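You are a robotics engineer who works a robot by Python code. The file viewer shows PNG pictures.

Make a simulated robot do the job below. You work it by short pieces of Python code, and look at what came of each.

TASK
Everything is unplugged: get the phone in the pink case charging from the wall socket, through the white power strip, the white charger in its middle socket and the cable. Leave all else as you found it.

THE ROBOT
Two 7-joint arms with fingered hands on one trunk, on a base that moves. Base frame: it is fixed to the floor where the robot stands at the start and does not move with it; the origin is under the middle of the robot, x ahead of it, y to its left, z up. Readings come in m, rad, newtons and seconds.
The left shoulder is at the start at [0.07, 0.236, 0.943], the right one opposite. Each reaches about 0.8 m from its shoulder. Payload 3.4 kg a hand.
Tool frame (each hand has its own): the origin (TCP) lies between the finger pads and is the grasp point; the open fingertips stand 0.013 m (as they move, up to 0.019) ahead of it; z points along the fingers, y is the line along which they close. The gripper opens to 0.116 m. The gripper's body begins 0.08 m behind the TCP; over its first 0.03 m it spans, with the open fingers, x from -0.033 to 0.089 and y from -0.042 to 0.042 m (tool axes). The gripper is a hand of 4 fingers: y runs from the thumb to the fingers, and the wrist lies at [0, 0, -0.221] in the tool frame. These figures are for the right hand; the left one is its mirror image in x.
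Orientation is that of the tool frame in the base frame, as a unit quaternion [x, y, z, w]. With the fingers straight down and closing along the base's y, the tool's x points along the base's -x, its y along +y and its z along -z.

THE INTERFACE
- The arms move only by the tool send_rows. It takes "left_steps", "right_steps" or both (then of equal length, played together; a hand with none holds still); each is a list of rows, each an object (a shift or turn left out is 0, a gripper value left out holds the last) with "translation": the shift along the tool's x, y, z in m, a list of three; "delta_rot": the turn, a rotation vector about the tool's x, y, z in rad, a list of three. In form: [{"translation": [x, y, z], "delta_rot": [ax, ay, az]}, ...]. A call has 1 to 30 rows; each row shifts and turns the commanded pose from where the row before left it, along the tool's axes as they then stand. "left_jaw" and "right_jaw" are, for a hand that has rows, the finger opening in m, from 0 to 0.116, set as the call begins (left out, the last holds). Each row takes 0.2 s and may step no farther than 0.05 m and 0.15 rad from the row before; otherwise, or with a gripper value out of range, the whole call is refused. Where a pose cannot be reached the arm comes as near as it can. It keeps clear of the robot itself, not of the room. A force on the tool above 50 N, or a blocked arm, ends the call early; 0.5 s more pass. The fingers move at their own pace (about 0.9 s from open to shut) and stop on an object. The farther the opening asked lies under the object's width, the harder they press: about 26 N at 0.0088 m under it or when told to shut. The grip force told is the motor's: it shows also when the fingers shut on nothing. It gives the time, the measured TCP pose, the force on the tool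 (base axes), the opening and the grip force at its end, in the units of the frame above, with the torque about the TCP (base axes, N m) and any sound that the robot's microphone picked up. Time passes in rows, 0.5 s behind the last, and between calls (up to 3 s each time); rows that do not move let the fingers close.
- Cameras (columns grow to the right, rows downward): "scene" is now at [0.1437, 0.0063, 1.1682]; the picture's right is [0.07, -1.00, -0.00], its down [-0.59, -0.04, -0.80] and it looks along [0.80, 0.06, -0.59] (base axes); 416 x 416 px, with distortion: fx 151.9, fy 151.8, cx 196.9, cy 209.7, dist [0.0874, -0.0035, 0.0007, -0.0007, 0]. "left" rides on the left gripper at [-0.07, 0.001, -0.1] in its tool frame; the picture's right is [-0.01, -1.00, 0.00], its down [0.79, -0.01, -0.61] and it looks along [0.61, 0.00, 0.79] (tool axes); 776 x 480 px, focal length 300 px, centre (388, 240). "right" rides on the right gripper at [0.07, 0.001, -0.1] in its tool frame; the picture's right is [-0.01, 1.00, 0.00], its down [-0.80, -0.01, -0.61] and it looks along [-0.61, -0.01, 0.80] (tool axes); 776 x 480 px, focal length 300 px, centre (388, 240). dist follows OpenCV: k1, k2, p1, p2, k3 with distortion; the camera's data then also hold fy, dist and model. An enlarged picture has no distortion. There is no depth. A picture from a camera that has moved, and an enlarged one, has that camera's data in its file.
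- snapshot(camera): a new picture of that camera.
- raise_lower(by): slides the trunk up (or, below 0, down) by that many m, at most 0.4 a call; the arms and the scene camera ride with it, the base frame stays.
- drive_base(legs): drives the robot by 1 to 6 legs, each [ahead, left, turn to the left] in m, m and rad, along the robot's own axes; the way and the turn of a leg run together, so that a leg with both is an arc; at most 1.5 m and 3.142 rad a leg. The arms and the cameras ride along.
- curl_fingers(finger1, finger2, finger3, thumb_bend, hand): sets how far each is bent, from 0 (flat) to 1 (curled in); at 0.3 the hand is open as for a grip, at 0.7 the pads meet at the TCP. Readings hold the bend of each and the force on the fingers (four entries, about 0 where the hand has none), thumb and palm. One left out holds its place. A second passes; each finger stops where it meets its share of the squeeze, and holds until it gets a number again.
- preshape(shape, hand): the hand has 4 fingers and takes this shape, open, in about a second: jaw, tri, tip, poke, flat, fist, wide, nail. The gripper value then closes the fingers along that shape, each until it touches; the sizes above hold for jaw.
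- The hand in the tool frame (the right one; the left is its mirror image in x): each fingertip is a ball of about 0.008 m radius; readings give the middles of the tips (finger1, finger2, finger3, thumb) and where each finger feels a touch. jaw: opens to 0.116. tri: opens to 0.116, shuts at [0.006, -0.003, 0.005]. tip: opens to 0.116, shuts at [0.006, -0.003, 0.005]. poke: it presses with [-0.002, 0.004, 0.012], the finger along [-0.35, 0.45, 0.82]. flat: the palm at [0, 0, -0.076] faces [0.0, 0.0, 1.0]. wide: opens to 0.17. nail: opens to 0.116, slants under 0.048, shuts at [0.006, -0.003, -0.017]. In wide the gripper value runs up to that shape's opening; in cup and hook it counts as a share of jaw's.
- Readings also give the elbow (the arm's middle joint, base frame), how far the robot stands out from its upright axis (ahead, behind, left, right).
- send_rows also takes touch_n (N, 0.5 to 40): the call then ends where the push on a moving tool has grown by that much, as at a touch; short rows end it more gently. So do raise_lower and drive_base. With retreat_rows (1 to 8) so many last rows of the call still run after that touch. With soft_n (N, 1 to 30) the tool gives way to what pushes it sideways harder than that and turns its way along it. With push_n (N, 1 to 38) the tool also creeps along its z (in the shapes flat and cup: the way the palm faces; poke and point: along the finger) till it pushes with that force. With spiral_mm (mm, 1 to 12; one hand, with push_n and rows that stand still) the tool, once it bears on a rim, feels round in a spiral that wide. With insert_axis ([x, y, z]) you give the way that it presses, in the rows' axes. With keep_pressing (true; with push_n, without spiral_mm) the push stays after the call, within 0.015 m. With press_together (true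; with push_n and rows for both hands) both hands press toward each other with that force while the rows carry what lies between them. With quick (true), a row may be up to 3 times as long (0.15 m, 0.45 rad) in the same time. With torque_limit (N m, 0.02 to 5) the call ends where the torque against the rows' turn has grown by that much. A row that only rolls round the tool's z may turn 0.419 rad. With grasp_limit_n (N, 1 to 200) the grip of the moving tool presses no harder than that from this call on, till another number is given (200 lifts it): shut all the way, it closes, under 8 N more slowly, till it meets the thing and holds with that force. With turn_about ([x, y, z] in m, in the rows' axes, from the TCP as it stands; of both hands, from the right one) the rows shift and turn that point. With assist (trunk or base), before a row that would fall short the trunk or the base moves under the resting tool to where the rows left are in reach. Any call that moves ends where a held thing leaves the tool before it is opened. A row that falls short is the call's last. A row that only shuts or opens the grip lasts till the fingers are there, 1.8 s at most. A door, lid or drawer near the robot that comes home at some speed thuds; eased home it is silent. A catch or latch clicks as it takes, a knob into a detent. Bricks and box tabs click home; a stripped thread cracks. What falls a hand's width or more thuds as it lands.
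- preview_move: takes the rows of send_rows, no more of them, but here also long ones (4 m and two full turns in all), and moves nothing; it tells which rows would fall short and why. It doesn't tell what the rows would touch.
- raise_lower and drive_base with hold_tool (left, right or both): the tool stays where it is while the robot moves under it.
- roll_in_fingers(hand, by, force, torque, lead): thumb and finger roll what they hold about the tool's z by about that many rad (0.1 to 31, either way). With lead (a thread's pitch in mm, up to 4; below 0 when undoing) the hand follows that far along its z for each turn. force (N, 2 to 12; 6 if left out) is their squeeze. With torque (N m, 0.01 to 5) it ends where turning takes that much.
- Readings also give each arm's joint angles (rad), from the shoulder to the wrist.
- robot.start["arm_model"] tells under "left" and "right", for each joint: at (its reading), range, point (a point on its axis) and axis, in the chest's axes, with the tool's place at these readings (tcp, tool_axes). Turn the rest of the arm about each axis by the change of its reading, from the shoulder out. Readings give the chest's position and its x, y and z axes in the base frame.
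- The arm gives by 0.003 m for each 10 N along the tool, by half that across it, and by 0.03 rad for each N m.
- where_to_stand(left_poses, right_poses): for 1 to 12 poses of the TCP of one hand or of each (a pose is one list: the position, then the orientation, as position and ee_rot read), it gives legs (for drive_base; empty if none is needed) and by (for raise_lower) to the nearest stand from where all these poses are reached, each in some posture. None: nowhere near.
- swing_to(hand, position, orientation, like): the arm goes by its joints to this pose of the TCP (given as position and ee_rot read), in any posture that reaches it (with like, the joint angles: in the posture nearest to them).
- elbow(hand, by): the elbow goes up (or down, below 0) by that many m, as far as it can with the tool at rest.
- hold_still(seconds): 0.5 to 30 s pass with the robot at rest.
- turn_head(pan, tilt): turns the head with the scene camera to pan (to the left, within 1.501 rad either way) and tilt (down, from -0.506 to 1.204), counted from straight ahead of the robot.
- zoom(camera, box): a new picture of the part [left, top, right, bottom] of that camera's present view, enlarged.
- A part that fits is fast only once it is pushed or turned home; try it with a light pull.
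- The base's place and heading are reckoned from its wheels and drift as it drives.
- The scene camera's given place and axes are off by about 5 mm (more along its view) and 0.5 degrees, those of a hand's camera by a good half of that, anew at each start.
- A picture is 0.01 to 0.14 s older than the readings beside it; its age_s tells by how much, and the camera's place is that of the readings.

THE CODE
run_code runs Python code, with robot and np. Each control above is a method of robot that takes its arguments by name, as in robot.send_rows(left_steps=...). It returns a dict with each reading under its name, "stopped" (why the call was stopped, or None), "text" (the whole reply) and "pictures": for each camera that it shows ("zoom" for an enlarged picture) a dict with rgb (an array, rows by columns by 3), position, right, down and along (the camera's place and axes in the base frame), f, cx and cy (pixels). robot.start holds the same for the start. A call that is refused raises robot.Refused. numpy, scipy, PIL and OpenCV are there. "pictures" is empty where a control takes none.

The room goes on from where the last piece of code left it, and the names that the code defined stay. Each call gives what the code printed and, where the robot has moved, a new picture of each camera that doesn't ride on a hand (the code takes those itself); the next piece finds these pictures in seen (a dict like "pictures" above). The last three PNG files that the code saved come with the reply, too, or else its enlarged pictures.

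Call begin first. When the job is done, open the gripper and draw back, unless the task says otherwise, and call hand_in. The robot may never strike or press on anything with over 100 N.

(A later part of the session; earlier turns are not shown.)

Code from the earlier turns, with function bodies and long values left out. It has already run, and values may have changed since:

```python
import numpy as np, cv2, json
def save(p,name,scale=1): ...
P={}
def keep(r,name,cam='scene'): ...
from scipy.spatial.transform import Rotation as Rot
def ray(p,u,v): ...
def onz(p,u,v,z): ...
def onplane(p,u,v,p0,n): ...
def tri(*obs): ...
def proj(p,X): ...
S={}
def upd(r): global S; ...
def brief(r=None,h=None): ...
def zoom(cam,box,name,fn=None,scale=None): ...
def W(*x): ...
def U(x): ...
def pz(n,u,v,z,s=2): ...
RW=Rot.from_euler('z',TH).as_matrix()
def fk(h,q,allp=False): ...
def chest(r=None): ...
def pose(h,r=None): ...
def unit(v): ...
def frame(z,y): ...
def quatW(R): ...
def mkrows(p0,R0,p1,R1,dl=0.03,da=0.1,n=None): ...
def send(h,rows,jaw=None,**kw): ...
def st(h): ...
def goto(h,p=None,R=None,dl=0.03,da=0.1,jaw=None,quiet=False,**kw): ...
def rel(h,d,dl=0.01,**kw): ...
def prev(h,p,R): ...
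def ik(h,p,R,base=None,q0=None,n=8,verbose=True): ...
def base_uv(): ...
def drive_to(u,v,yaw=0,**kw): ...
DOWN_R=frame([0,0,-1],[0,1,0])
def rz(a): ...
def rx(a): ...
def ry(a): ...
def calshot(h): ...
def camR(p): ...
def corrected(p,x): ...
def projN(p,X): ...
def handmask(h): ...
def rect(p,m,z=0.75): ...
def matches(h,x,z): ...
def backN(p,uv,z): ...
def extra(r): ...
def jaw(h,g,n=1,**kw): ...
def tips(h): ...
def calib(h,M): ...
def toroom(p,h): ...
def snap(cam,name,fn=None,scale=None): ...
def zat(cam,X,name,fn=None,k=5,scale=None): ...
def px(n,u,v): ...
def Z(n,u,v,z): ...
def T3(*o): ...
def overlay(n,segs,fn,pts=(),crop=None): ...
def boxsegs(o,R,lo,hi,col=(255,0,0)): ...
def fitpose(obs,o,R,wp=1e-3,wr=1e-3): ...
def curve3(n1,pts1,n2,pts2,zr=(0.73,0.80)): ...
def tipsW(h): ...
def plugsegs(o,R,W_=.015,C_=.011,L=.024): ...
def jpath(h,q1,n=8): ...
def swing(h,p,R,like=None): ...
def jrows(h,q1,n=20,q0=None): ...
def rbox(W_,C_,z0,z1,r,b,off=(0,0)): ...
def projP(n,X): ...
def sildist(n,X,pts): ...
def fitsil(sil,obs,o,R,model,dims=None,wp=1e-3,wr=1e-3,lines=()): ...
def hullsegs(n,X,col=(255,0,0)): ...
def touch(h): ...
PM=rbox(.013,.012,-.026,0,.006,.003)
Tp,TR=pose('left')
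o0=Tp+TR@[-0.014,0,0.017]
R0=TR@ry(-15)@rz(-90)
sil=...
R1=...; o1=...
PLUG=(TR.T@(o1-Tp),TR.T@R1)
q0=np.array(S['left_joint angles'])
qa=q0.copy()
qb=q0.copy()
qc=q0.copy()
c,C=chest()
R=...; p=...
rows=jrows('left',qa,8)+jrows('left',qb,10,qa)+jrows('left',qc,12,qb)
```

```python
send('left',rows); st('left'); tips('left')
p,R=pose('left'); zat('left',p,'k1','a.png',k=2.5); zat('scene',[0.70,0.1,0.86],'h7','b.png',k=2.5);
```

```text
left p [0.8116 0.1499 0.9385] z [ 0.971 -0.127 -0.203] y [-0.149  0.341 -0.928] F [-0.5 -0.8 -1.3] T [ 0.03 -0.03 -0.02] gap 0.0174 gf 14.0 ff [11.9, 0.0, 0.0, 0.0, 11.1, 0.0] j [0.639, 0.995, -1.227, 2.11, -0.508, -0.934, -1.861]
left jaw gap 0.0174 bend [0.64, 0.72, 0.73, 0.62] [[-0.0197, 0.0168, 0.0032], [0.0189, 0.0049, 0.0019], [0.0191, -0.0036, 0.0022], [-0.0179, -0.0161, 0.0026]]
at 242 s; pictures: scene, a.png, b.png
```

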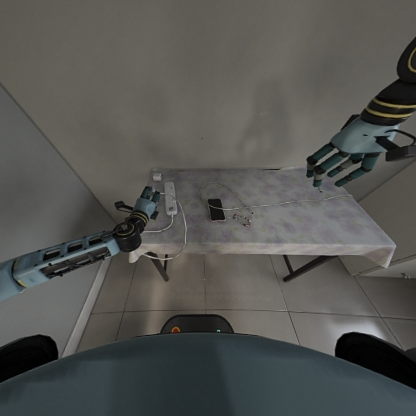

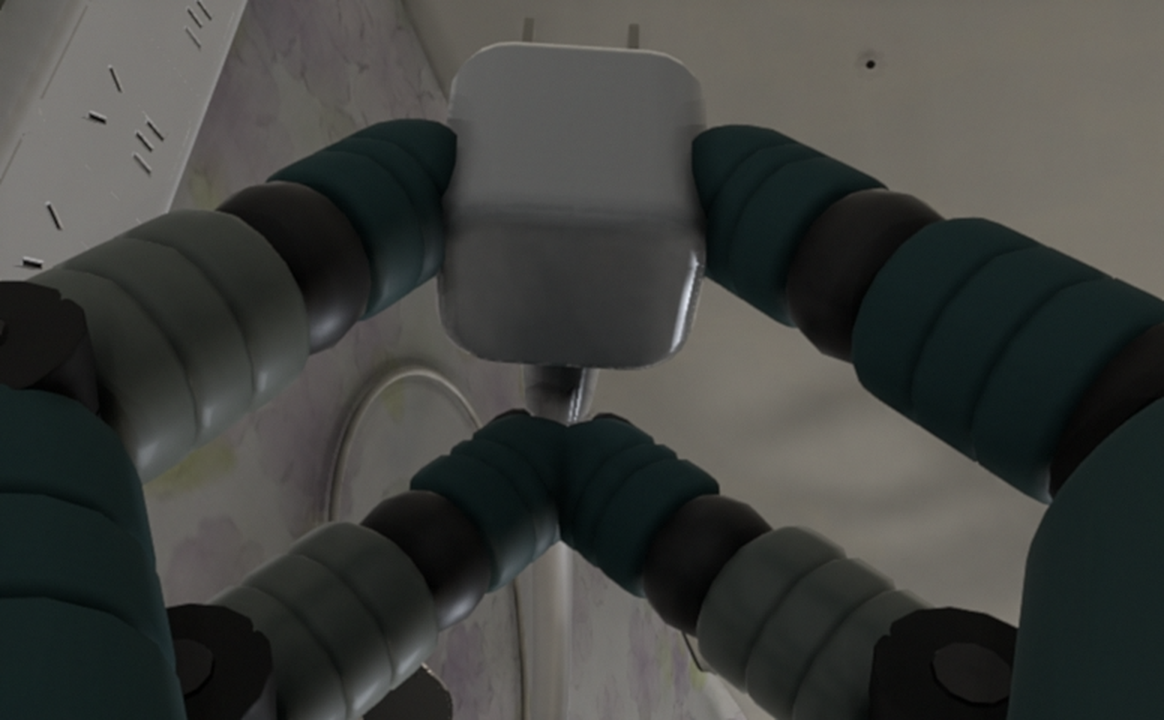

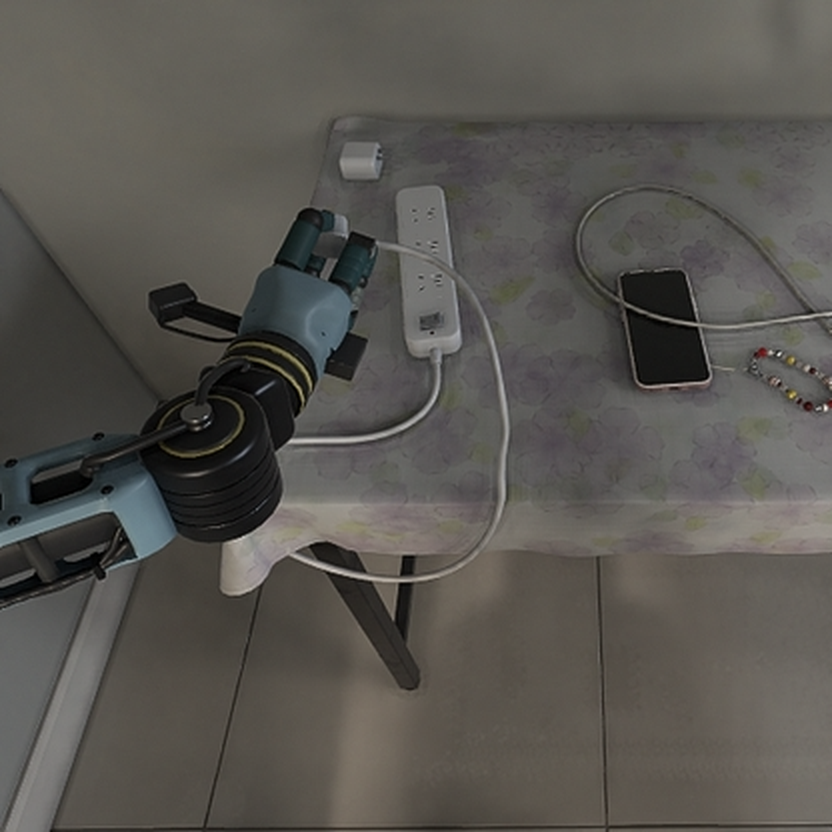

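```python
def handL(yaw,pitch,roll):
    "left hand pointing at yaw (from +u toward +v), pitch down; roll 0: tool x straight down"
    return rz(yaw)@ry(pitch)@frame([1,0,0],[0,1,0])@rz(roll)
print(handL(90,0,0).round(2), Rot.from_matrix(handL(-7,12,-70).T@pose('left')[1]).as_rotvec(degrees=True))
def prevpath(h,wps,dl=0.1,da=0.3):
    p0,R0=pose(h); rows=[]
    for p,R in wps:
        rows+=mkrows(p0,R0,np.array(p,float),R,dl,da); p0,R0=np.array(p,float),R
    print(len(rows),robot.preview_move(**{h+'_steps':rows})['text'].split('\n')[0])
WP=[([0.69,0.14,0.92],handL(15,25,-50)),([0.62,0.25,0.88],handL(55,25,-25)),([0.59,0.42,0.82],handL(85,18,0))]
prevpath('left',WP)
for p,R in WP: ik('left',p,R,n=1)
```

```text
[[ 0. -1.  0.]
 [ 0.  0.  1.]
 [-1.  0.  0.]] [ 0.4338  0.3004 -1.3453]
7 every row is in reach
  margin 0.14 [ 0.31  0.72 -1.12  2.37 -0.54 -1.66 -2.46] elbow [0.4  0.38 0.97]
  margin 0.04 [-0.32  0.22 -0.58  2.24 -1.15 -1.69 -2.97] elbow [0.26 0.26 0.91]
  margin 0.00 [ 1.35  0.84 -2.35  1.9   0.68 -2.01 -1.78] elbow [0.51 0.4  1.12]
at 242 s; pictures: scene
```

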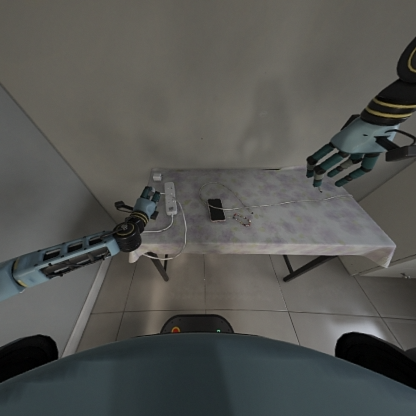

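```python
WP=[([0.70,0.16,0.92],handL(8,22,-55)),([0.64,0.29,0.87],handL(35,22,-45))]
prevpath('left',WP)
for p,R in WP: ik('left',p,R,n=1)
for p,R in WP: goto('left',p,R,dl=0.02,da=0.08)
upd(robot.turn_head(pan=0.55,tilt=0.85))
p,R=pose('left'); zat('left',p,'k1','a.png',k=2.5); zat('scene',[0.66,0.3,0.76],'h7','b.png',k=2);
```

```text
4 every row is in reach
  margin 0.10 [ 0.43  0.96 -1.23  2.41 -0.49 -1.48 -2.23] elbow [0.41 0.42 1.02]
  margin 0.15 [-0.29  0.88 -0.66  2.36 -0.76 -1.56 -2.31] elbow [0.29 0.41 0.99]
left p [0.6997 0.1605 0.9193] z [ 0.917  0.13  -0.376] y [-0.385  0.527 -0.758] F [ 0.7  0.2 -0.8] T [-0.03 -0.06 -0.01] gap 0.0174 gf 13.7 ff [11.5, 0.0, 0.0, 0.0, 11.0, 0.1] j [0.536, 0.986, -1.337, 2.424, -0.463, -1.517, -2.182]
   err [-0.0003  0.0005 -0.0007] [ 0.002  0.002 -0.   ]
left p [0.6422 0.2903 0.8686] z [ 0.76   0.532 -0.374] y [-0.622  0.428 -0.656] F [-0.1  0.3 -1.1] T [-0.01 -0.05 -0.04] gap 0.0175 gf 14.2 ff [10.5, 0.0, 0.0, 0.0, 10.1, 0.0] j [0.365, 1.122, -1.346, 2.367, -0.527, -1.794, -2.002]
   err [ 0.0022  0.0003 -0.0014] [ 0.001 -0.001 -0.001]
at 248 s; pictures: scene, a.png, b.png
```

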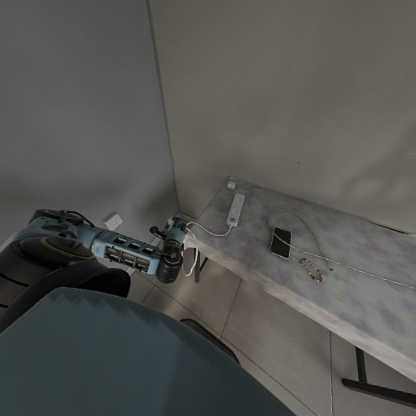

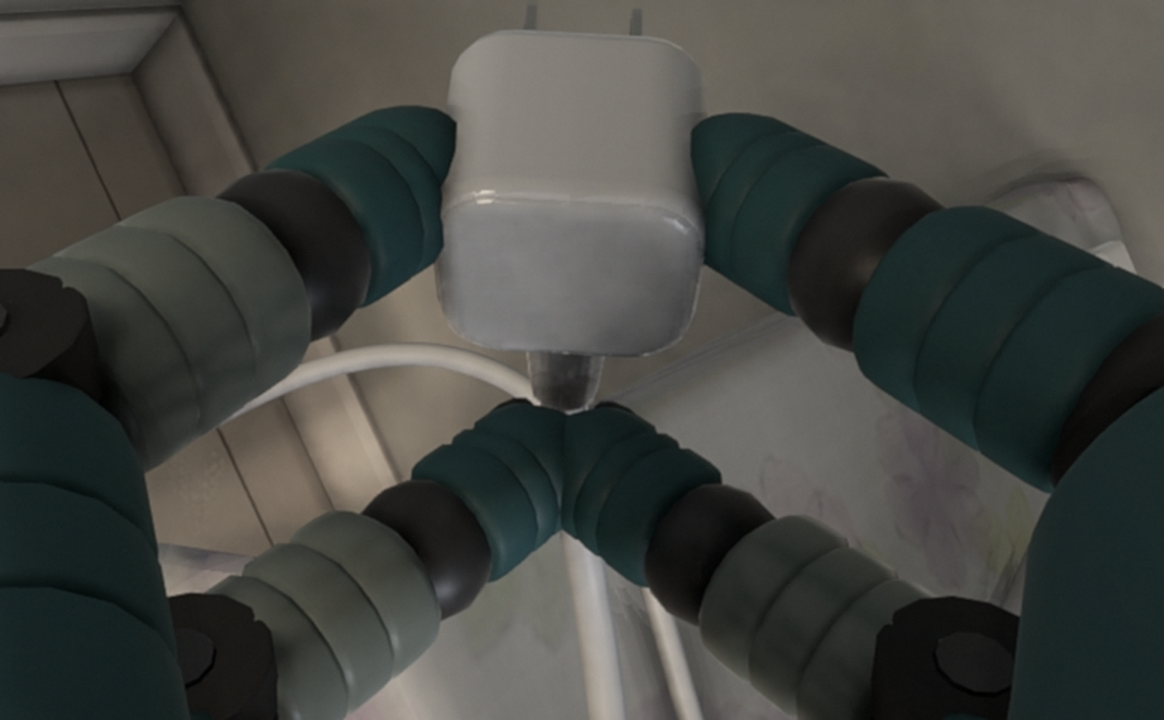

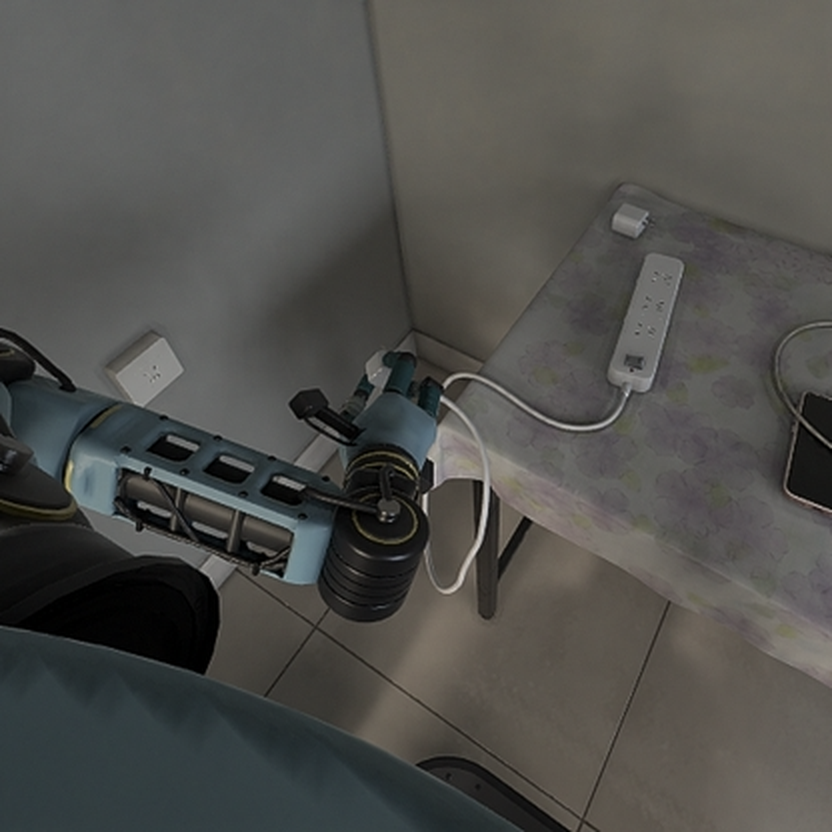

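```python
goto('left',[0.62,0.46,0.77],handL(60,18,-25),dl=0.02,da=0.08)
r=upd(robot.raise_lower(by=-0.15,hold_tool='left')); extra(r); st('left'); st('right')
r=upd(robot.drive_base(legs=[[0.08,0.02,0]],hold_tool='left')); extra(r); st('left'); print(base_uv(),U(S['left_elbow']))
p,R=pose('left'); snap('left','k1','a.png'); zat('scene',[0.62,0.5,0.68],'h7','b.png',k=2);
```

```text
left p [0.6175 0.4605 0.7696] z [ 0.478  0.823 -0.307] y [-0.848  0.343 -0.404] F [-0.5 -0.3 -1.5] T [-0.02 -0.   -0.01] gap 0.0175 gf 14.3 ff [10.7, 0.0, 0.1, 0.0, 10.5, 0.1] j [0.288, 1.145, -1.316, 1.861, -0.356, -1.696, -1.915]
   err [-0.0025  0.0005 -0.0004] [ 0.001 -0.002 -0.003]
left p [0.6174 0.4605 0.77  ] z [ 0.478  0.823 -0.307] y [-0.848  0.343 -0.404] F [ 0.2 -0.4 -1.4] T [-0.   -0.03 -0.02] gap 0.0173 gf 14.6 ff [11.3, 0.0, 0.1, 0.0, 10.8, 0.0] j [0.438, 1.524, -1.22, 2.37, -0.138, -1.815, -2.08]
right p [ 0.6995 -0.3577  0.9596] z [ 0.001  0.006 -1.   ] y [-0.002  1.     0.006] F [-0.1 -0.1  0.1] T [0.01 0.   0.04] gap 0.0359 gf 0.0 ff [0.0, 0.1, 0.1, 0.1, 0.0, 0.0] j [1.838, 1.159, -1.419, 1.731, 1.754, -1.937, -0.956]
  >> cut short: leg 1
left p [0.6169 0.4592 0.7711] z [ 0.478  0.823 -0.307] y [-0.848  0.343 -0.404] F [ 0.4 -1.4 -0.2] T [-0.04  0.04 -0.05] gap 0.0173 gf 14.3 ff [11.3, 0.0, 0.1, 0.0, 10.8, 0.0] j [0.349, 1.592, -1.292, 2.505, -0.215, -1.904, -1.972]
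[ 0.3052 -0.009  -0.001   1.028 ] [0.3887 0.5005 1.0083]
at 256 s; pictures: scene, a.png, b.png
```

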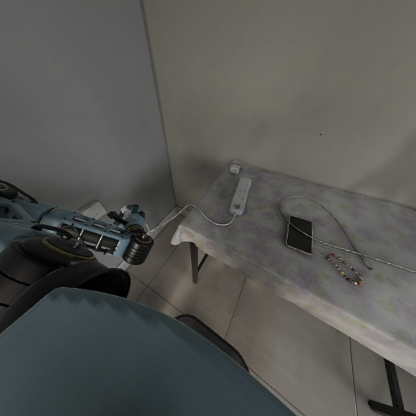

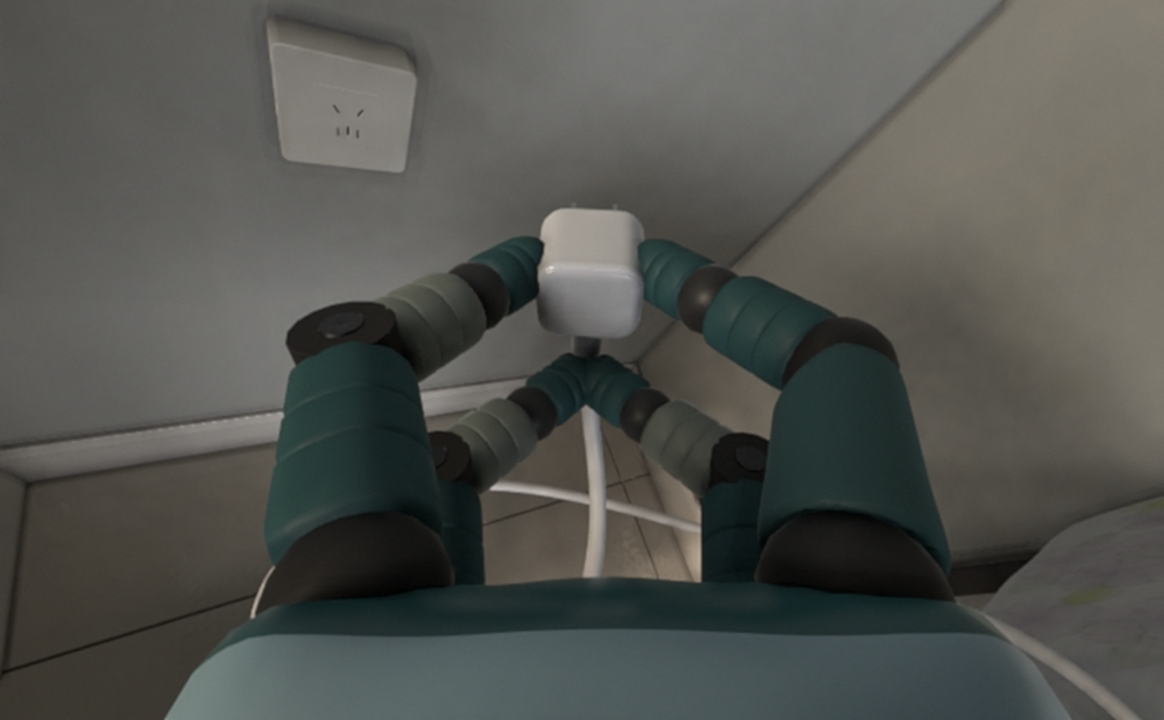

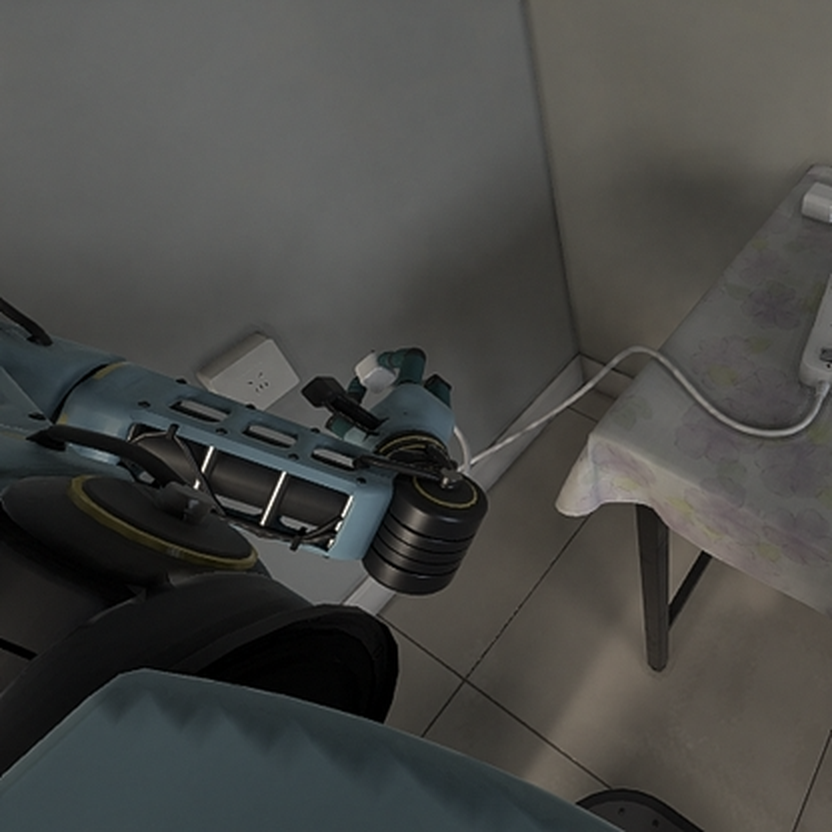

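```python
X,e=T3(('k1',348,131),('h7',260,386)); print(X,e)
zat('left',X,'w1','a.png',k=5)
prev('left',[X[0],X[1]-0.13,X[2]+0.04],handL(90,14,0))
goto('left',[X[0],X[1]-0.13,X[2]+0.04],handL(90,14,0),dl=0.02,da=0.08,touch_n=8); upd(robot.hold_still(seconds=0.5))
print(U(S['left_elbow']))
zat('left',X,'w2','b.png',k=3); zat('scene',X+[0,-0.15,-0.05],'h7','c.png',k=2);
```

```text
[0.5984 0.7553 0.6052] [0.0004, 0.0004]
every row is in reach
left fingertips at the last pose, as now bent (base frame): [[0.691, 0.51, 0.662], [0.701, 0.498, 0.626], [0.709, 0.496, 0.626], [0.724, 0.504, 0.661]]
left p [0.5987 0.6252 0.6442] z [ 0.001  0.968 -0.25 ] y [-1.     0.001 -0.001] F [-0.6 -0.3  0. ] T [-0.05  0.02 -0.01] gap 0.0173 gf 14.1 ff [11.4, 0.0, 0.0, 0.0, 11.3, 0.1] j [0.347, 1.297, -1.271, 1.641, 0.07, -1.698, -2.196]
   err [ 0.0003 -0.     -0.001 ] [-0.008 -0.001 -0.001]
[0.4173 0.4844 0.9356]
at 266 s; pictures: scene, a.png, b.png, c.png
```

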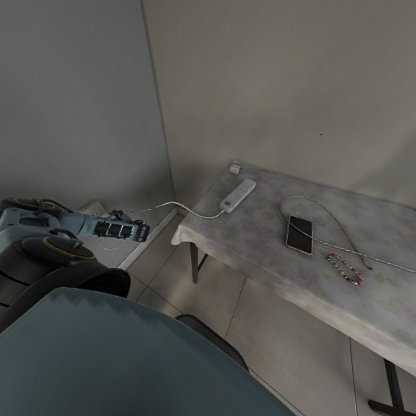

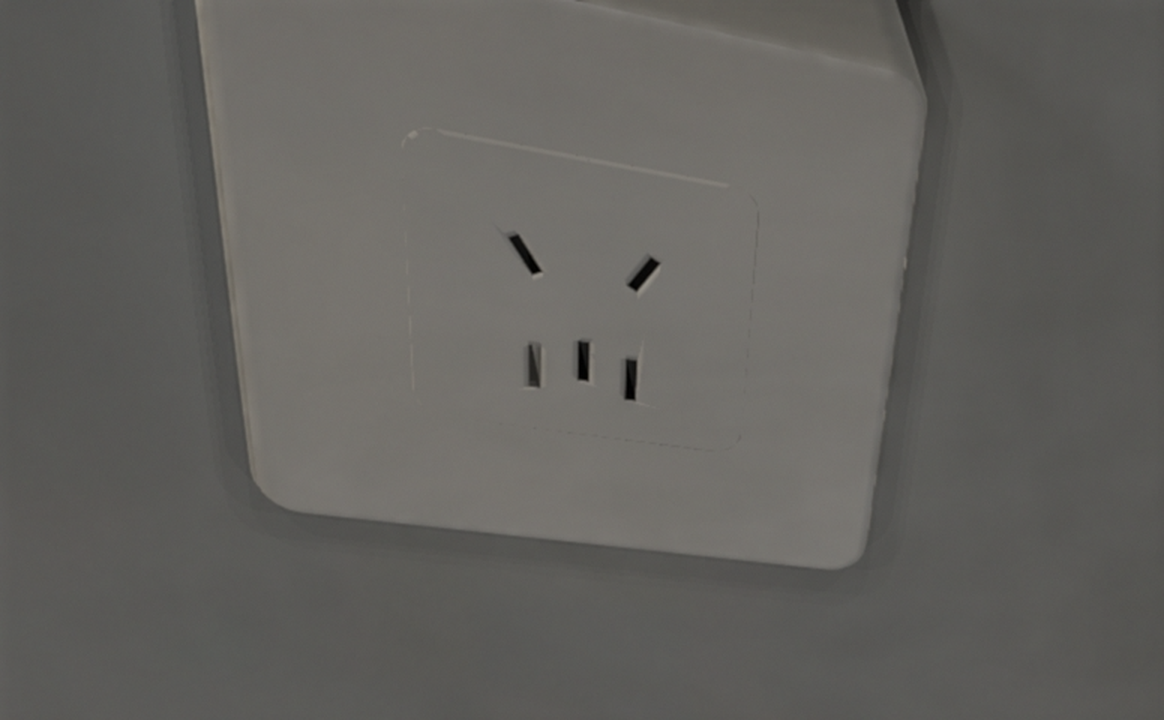

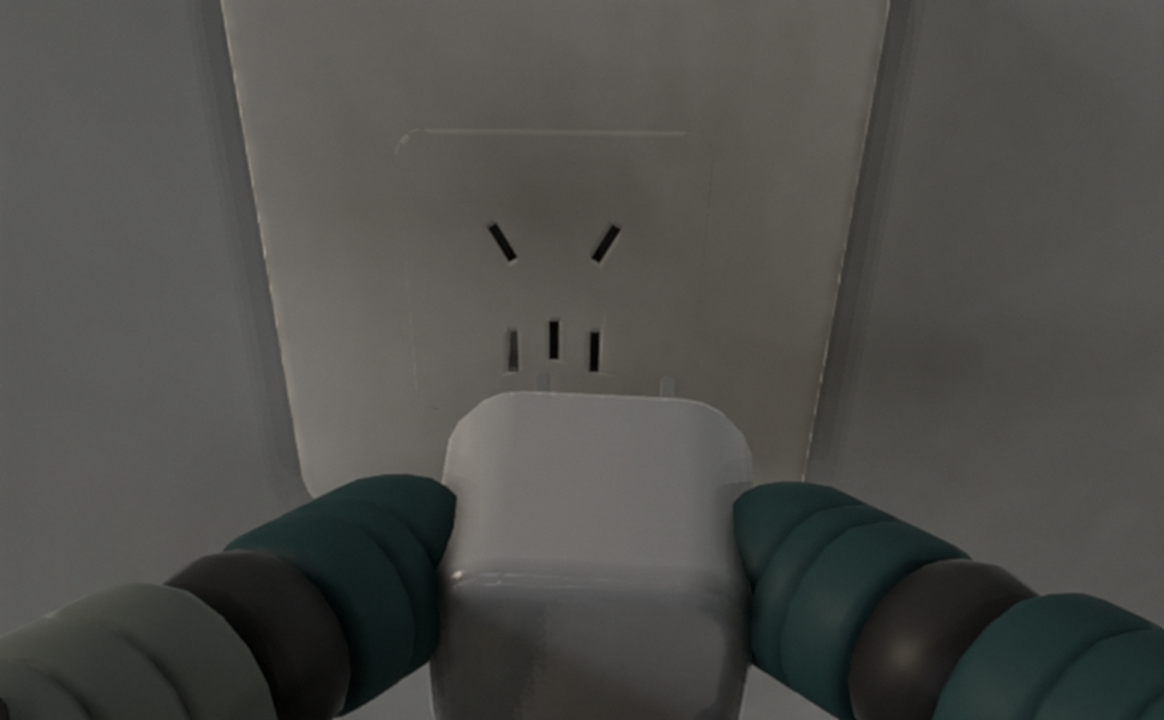

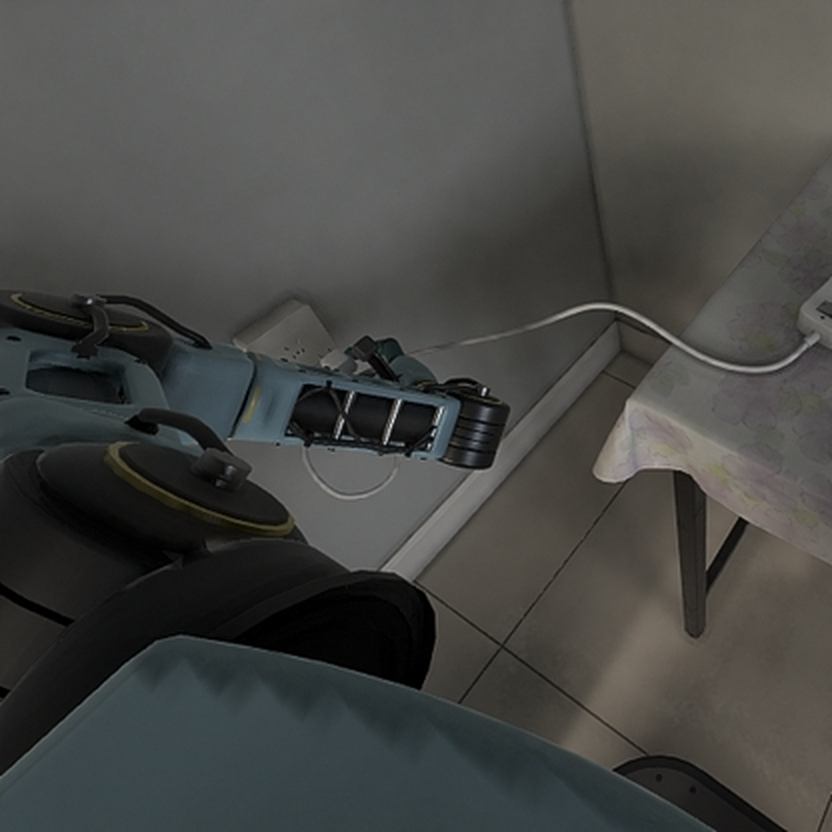

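```python
Rv=rz(70)@ry(-10)@DOWN_R
ik('right',[0.70,0.08,0.93],Rv,n=1); prev('right',[0.70,0.08,0.93],Rv)
goto('right',[0.70,0.06,0.93],Rv,jaw=0.116,dl=0.03); upd(robot.hold_still(seconds=0.5))
snap('right','v1','a.png'); zat('right',[0.65,0.55,0.6],'v2','b.png',k=2.5); zat('scene',[0.9,0.15,0.76],'v3','c.png',k=3);
```

```text
margin 0.54 [ 1.91  0.14 -1.55  1.6   1.87 -1.46 -1.32] elbow [ 0.63 -0.25  1.12]
every row is in reach
right fingertips at the last pose, as now bent (base frame): [[0.671, -0.058, 0.923], [0.691, -0.026, 0.93], [0.735, -0.053, 0.929], [0.716, -0.084, 0.922]]
right p [0.6997 0.0603 0.9293] z [ 0.06   0.163 -0.985] y [-0.938  0.345  0.   ] F [ 0.7 -0.3  0.1] T [ 0.   -0.02  0.01] gap 0.1151 gf 0.2 ff [0.1, 0.1, 0.0, 0.1, 0.1, 0.0] j [1.759, 0.202, -1.393, 1.686, 1.728, -1.592, -1.274]
   err [-0.0003  0.0003 -0.0007] [ 0.     0.    -0.004]
at 270 s; pictures: scene, a.png, b.png, c.png
```

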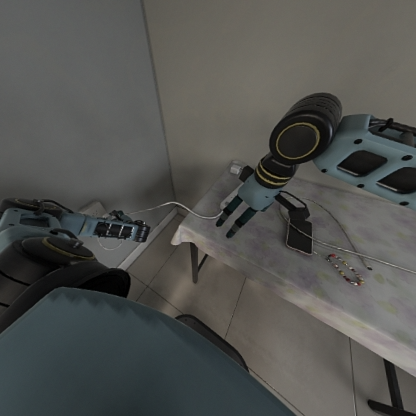

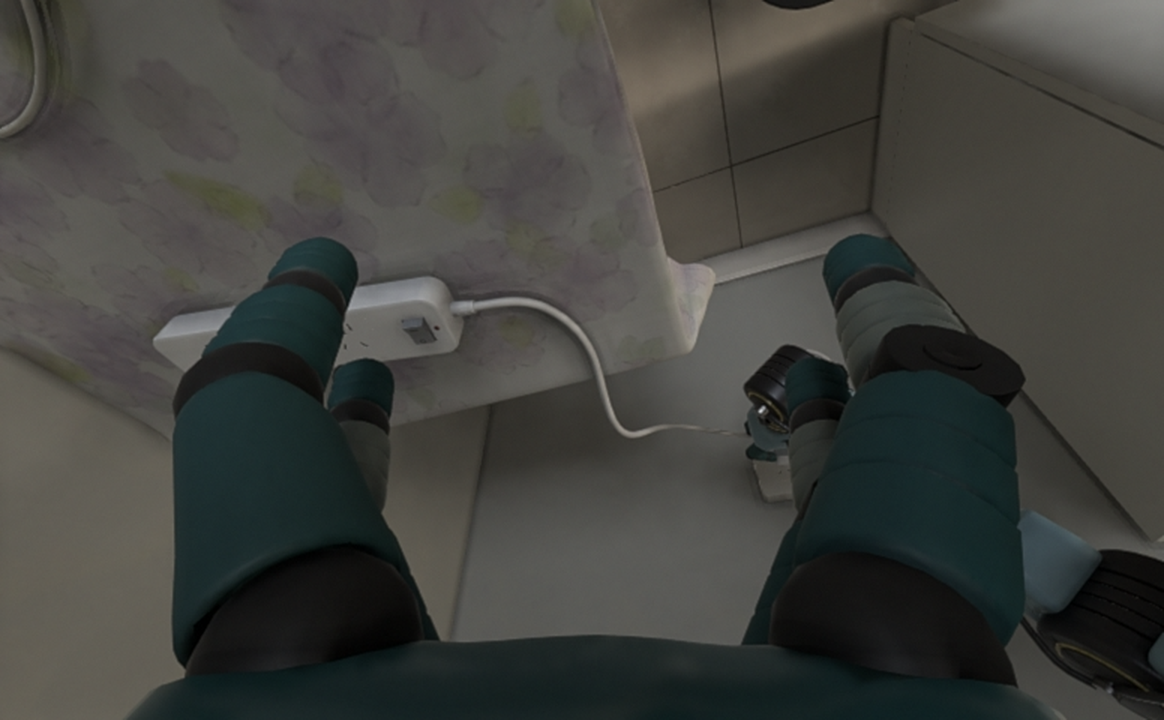

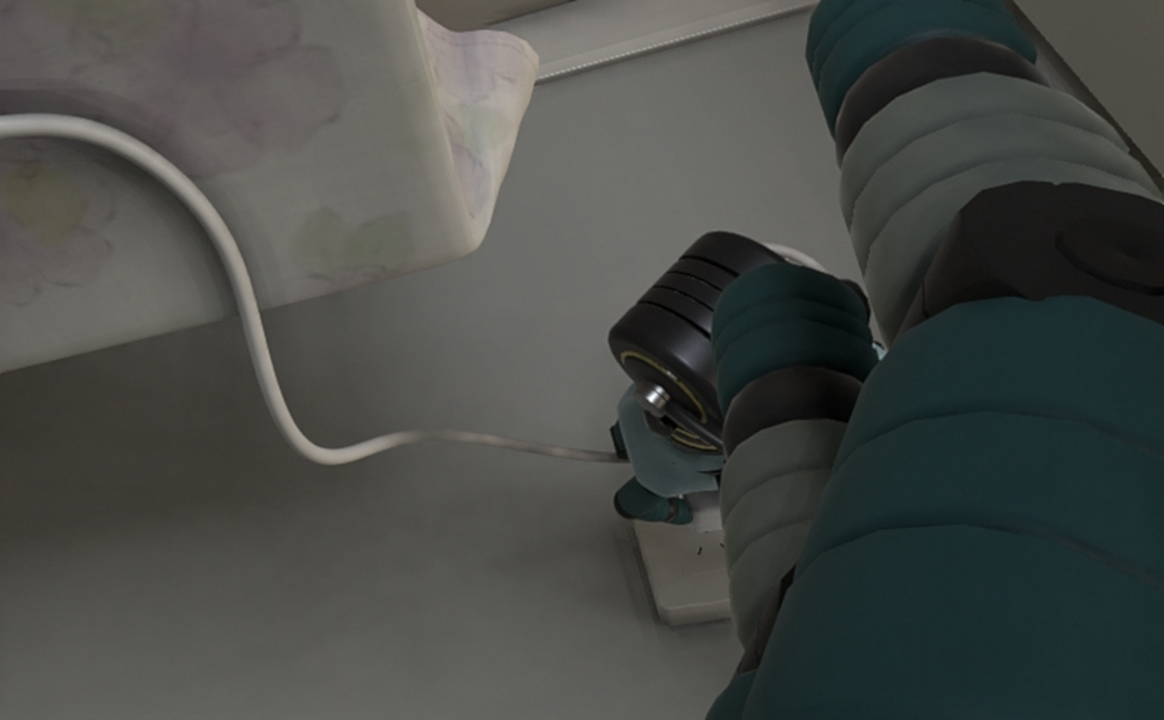

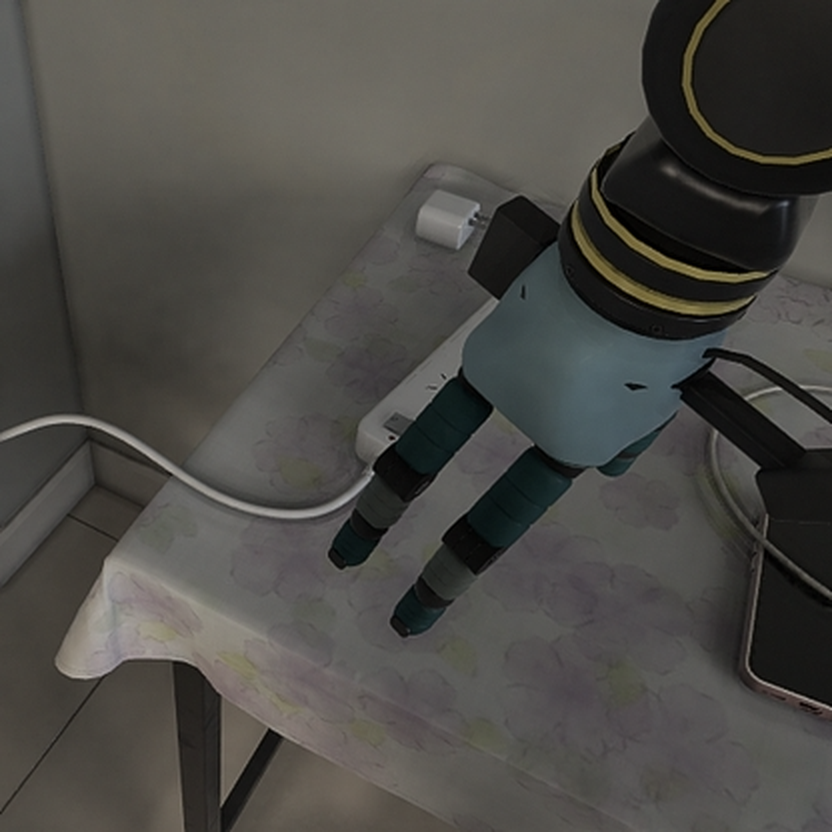

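```python
a=T3(('w1',534,365),('w2',513,351)); b=T3(('w1',631,380),('w2',594,352)); print(a,b)
print(T3(('w1',525,254),('w2',502,243)),T3(('w1',644,274),('w2',606,244)))
SK=(a[0]+b[0])/2
p,R=pose('left'); zat('left',p+R@[-0.017,0,0.005],'k1','a.png',k=4)
```

```text
(array([0.5875, 0.7222, 0.6277]), [0.0001, 0.0001]) (array([0.5991, 0.7187, 0.63  ]), [0.0002, 0.0002])
(array([0.5864, 0.7239, 0.6429]), [0.0003, 0.0003]) (array([0.6006, 0.7226, 0.6437]), [0.0005, 0.0005])
at 270 s; pictures: a.png
```

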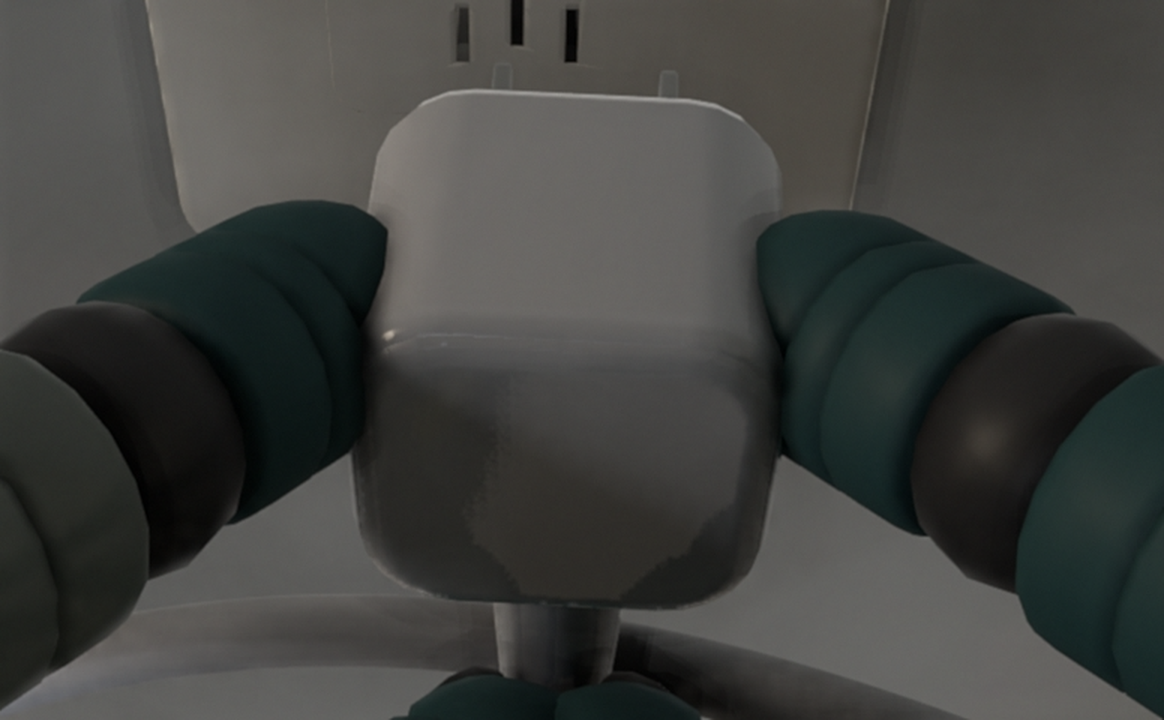

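```python
Tp,TR=pose('left')
sil={'k1':[(470,90),(560,92),(680,98),(422,102),(380,150),(370,200),(352,470),(360,545),(400,582),(450,600),(650,609),(715,597),(750,568),(772,480),(781,190),(768,142),(728,108)]}
obs=[('k1',503,65,[-.00635,-.0032,.016]),('k1',669,72,[.00635,-.0032,.016])]
o1,R1,dm=fitsil(sil,obs,Tp+TR@PLUG[0],TR@PLUG[1],lambda W_,C_,L,r,b:rbox(W_,C_,-L,0,r,b),[.013,.012,.026,.006,.003],wp=0.05,wr=0.05)
print(dm,TR.T@(o1-Tp),Rot.from_matrix(TR.T@R1@rz(90)).as_rotvec(degrees=True),'pinch in plug',R1.T@(Tp+TR@[-.019,0,.003]-o1)); print(o1,R1)
o1,R1,dm=fitsil(sil,obs,Tp+TR@PLUG[0],TR@PLUG[1],lambda:PM,wp=0.05,wr=0.05)
print(dm,TR.T@(o1-Tp),Rot.from_matrix(TR.T@R1@rz(90)).as_rotvec(degrees=True),'pinch in plug',R1.T@(Tp+TR@[-.019,0,.003]-o1)); print(o1,R1)
PLUG=(TR.T@(o1-Tp),TR.T@R1)
rel('left',[0.05,0,-0.02],dl=0.01); upd(robot.hold_still(seconds=0.5))
zat('left',[0.593,0.745,0.62],'w3','b.png',k=3);
```

```text
res [-1.2  0.5  0.1 -1.4 -0.1 -0.4 -1.   2.4 -0.4  1.5 -0.5 -0.5 -1.3 -0.6
  0.6  1.7  0.7  0.3 -0.3  0.3  0.4]
sd(2px) [0.0001 0.0021 0.0018 0.0618 0.0047 0.0101 0.0003 0.0008 0.0026 0.0006
 0.0018]
[0.0139 0.0135 0.0248 0.0068 0.0027] [-0.0166  0.0001  0.025 ] [  3.3143 -16.0282   0.6046] pinch in plug [ 0.0013 -0.0084 -0.0204]
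[0.5976 0.6548 0.6532] [[ 0.9982  0.0001  0.0601]
 [-0.06    0.0262  0.9979]
 [-0.0014 -0.9997  0.0261]]
res [-2.6 -0.8 -1.4 -1.2  3.   2.8 -1.1  1.4 -2.3  1.7  0.4 -1.9 -1.7 -0.2
  4.5  3.6 -0.8 -2.5 -0.2  3.5  0.4]
sd(2px) [0.0001 0.0002 0.0001 0.0056 0.0039 0.0093]
[] [-0.0193  0.0003  0.0198] [  3.2599 -11.6636   0.6294] pinch in plug [ 0.0012 -0.0031 -0.0164]
[0.5974 0.6504 0.6571] [[ 0.9982 -0.0027  0.0593]
 [-0.0594 -0.0499  0.997 ]
 [ 0.0002 -0.9988 -0.05  ]]
left p [0.6482 0.6263 0.6249] z [ 0.003  0.968 -0.252] y [-1.     0.003 -0.002] F [-0.8 -0.2 -0.3] T [ 0.02  0.   -0.02] gap 0.0173 gf 13.8 ff [11.4, 0.0, 0.0, 0.0, 11.2, 0.1] j [0.431, 1.124, -1.251, 1.405, 0.03, -1.642, -2.297]
at 273 s; pictures: scene, b.png
```

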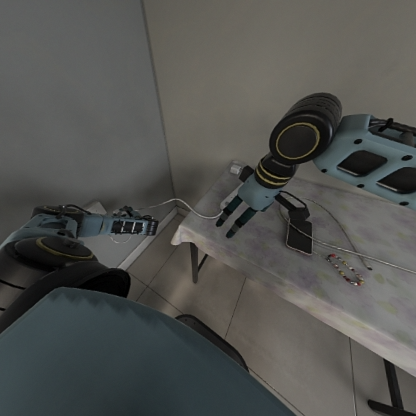

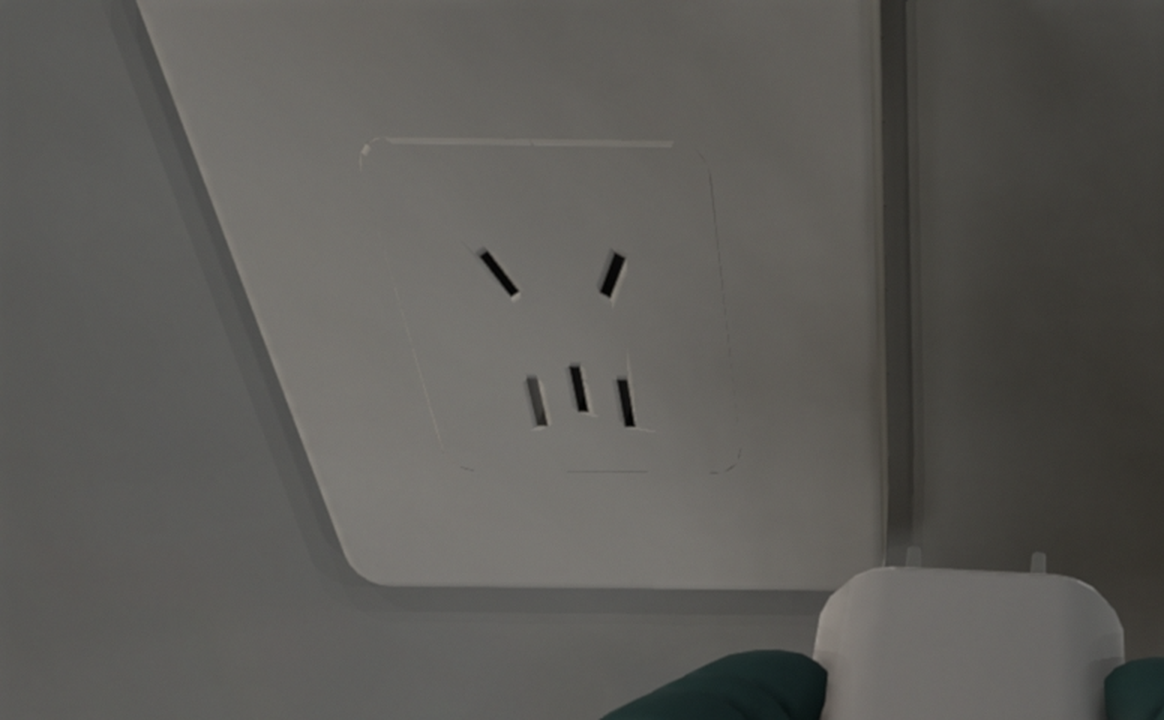

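```python
a=T3(('w3',537,402),('w2',513,351)); b=T3(('w3',626,403),('w2',594,352)); print(a,b)
print(T3(('w3',499,273),('w2',502,243)),T3(('w3',613,275),('w2',606,244)),T3(('w3',579,388),('w2',554,340)))
SK=(a[0]+b[0])/2; print(SK)
print('plate', [onplane(*px('w3',u,v),SK,[0,1,0]) for u,v in ((390,585),(820,590),(140,10),(343,548),(880,10),(887,550))])
# blend the two in-hand fits
Rt=rx(3.3)@ry(-13.5)@rz(0.6)@rz(-90)
tipray=onplane(*px('k1',586,68.5),Tp+TR@(PLUG[0]+PLUG[1]@[0,-.0032,.016]),P['k1']['along'])
tipT=TR.T@(tipray-Tp)+Rt@[0,.0032,0]; print('pin tip mid in tool',tipT)
RS=frame([0,1,0],[0,0,-1]); print(RS)
Rhand=RS@Rt.T
def hand_for(X): return np.array(X)-Rhand@tipT
goto('left',hand_for(SK+[0,-0.02,0]),Rhand,dl=0.01,touch_n=5); upd(robot.hold_still(seconds=0.5))
zat('left',SK+[0,-0.01,0],'w4','a.png',k=5); zat('scene',[0.8,0.3,0.72],'v3','c.png',k=2.2);
```

```text
(array([0.5869, 0.7392, 0.6168]), [0.0003, 0.0003]) (array([0.5996, 0.7394, 0.6167]), [0.0003, 0.0003])
(array([0.5856, 0.7394, 0.6343]), [0.0002, 0.0002]) (array([0.6008, 0.7393, 0.6343]), [0.0003, 0.0003]) (array([0.5933, 0.7391, 0.6189]), [0.0002, 0.0002])
[0.5932 0.7393 0.6167]
plate [array([0.5563, 0.7393, 0.5859]), array([0.6258, 0.7393, 0.5856]), array([0.5507, 0.7393, 0.6629]), array([0.5509, 0.7393, 0.5925]), array([0.6371, 0.7393, 0.6639]), array([0.6368, 0.7393, 0.593 ])]
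pin tip mid in tool [-0.0225 -0.0007  0.0355]
[[ 1.  0.  0.]
 [-0.  0.  1.]
 [ 0. -1.  0.]]
left p [0.5943 0.6791 0.6018] z [-0.055  0.973 -0.226] y [-0.998 -0.056  0.004] F [-0.4 -0.9  0.1] T [-0.02 -0.04 -0.05] gap 0.0173 gf 13.9 ff [11.5, 0.1, 0.0, 0.0, 11.0, 0.0] j [0.34, 1.143, -1.264, 1.262, 0.052, -1.522, -2.196]
   err [-0.0004 -0.0004 -0.0013] [ 0.008  0.001 -0.   ]
at 278 s; pictures: scene, a.png, c.png
```

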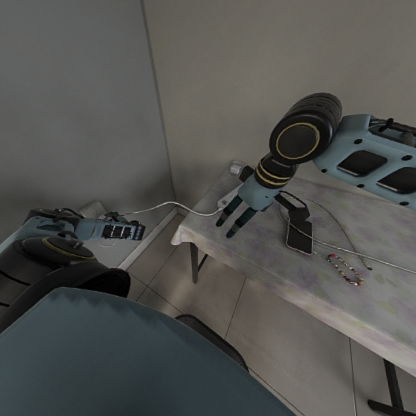

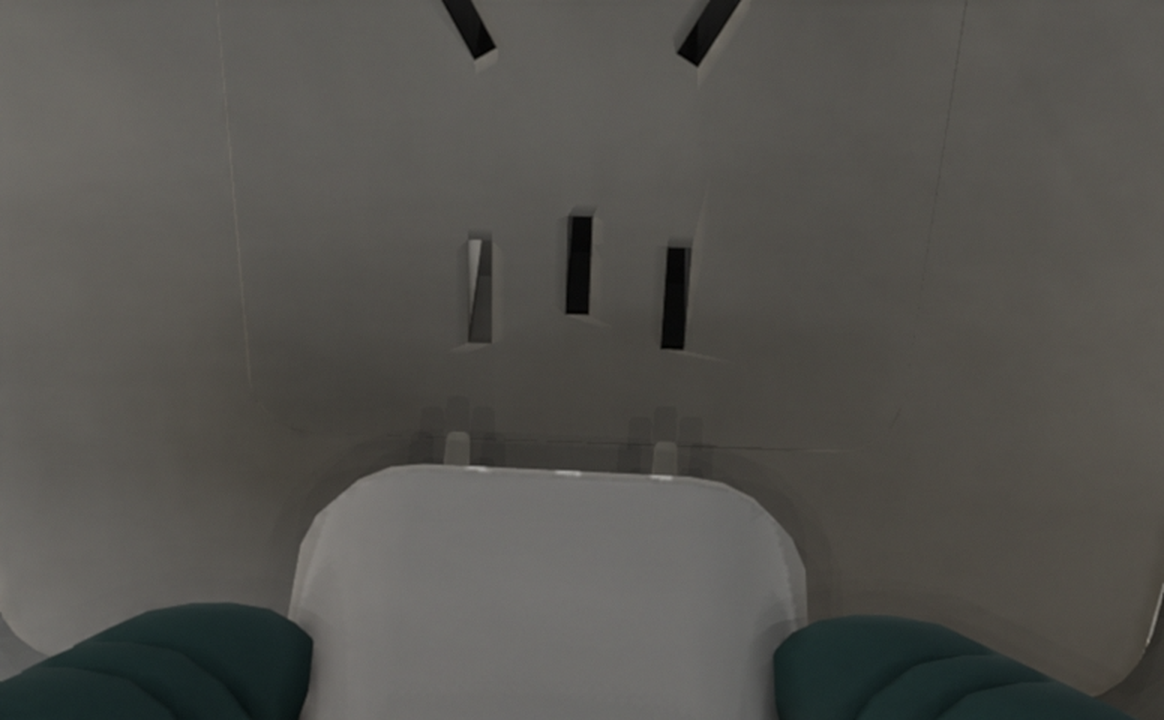

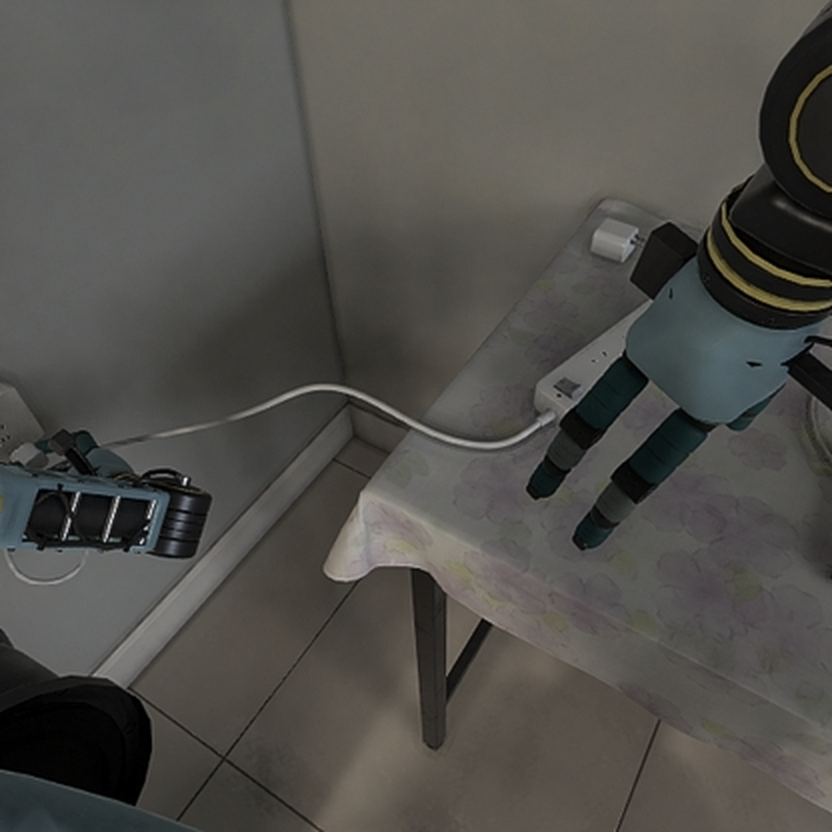

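```python
def pair3(n,a,b,dist,axis):
    "two points a known distance apart along a known axis"
    o,d1=ray(*px(n,*a)); _,d2=ray(*px(n,*b))
    t=np.linalg.lstsq(np.c_[-d1,d2],np.array(axis)*dist,rcond=None)[0]
    return (2*o+d1*t[0]+d2*t[1])/2
print('slot by plane',[onplane(*px('w4',u,v),SK,[0,1,0]) for u,v in ((480,239),(480,343),(678,247),(673,349))])
print('slot top by spacing',pair3('w4',(480,239),(678,247),.0127,[1,0,0]))
print('pin top by spacing',pair3('w4',(458,432),(666,442),.0127,[1,0,0]))
p,R=pose('left'); print('pin top model',p+R@tipT+[0,0,.0032], projP('w4',p+R@tipT+[0,0,.0032]))
```

```text
slot by plane [array([0.5862, 0.7393, 0.6194]), array([0.5862, 0.7393, 0.6123]), array([0.5989, 0.7393, 0.6194]), array([0.5991, 0.7393, 0.6124])]
slot top by spacing [0.5926 0.7387 0.6197]
pin top by spacing [0.5922 0.7228 0.6156]
pin top model [0.5929 0.7187 0.619 ] [573.5648 424.0523]
at 278 s; pictures: none, as the robot has not moved
```

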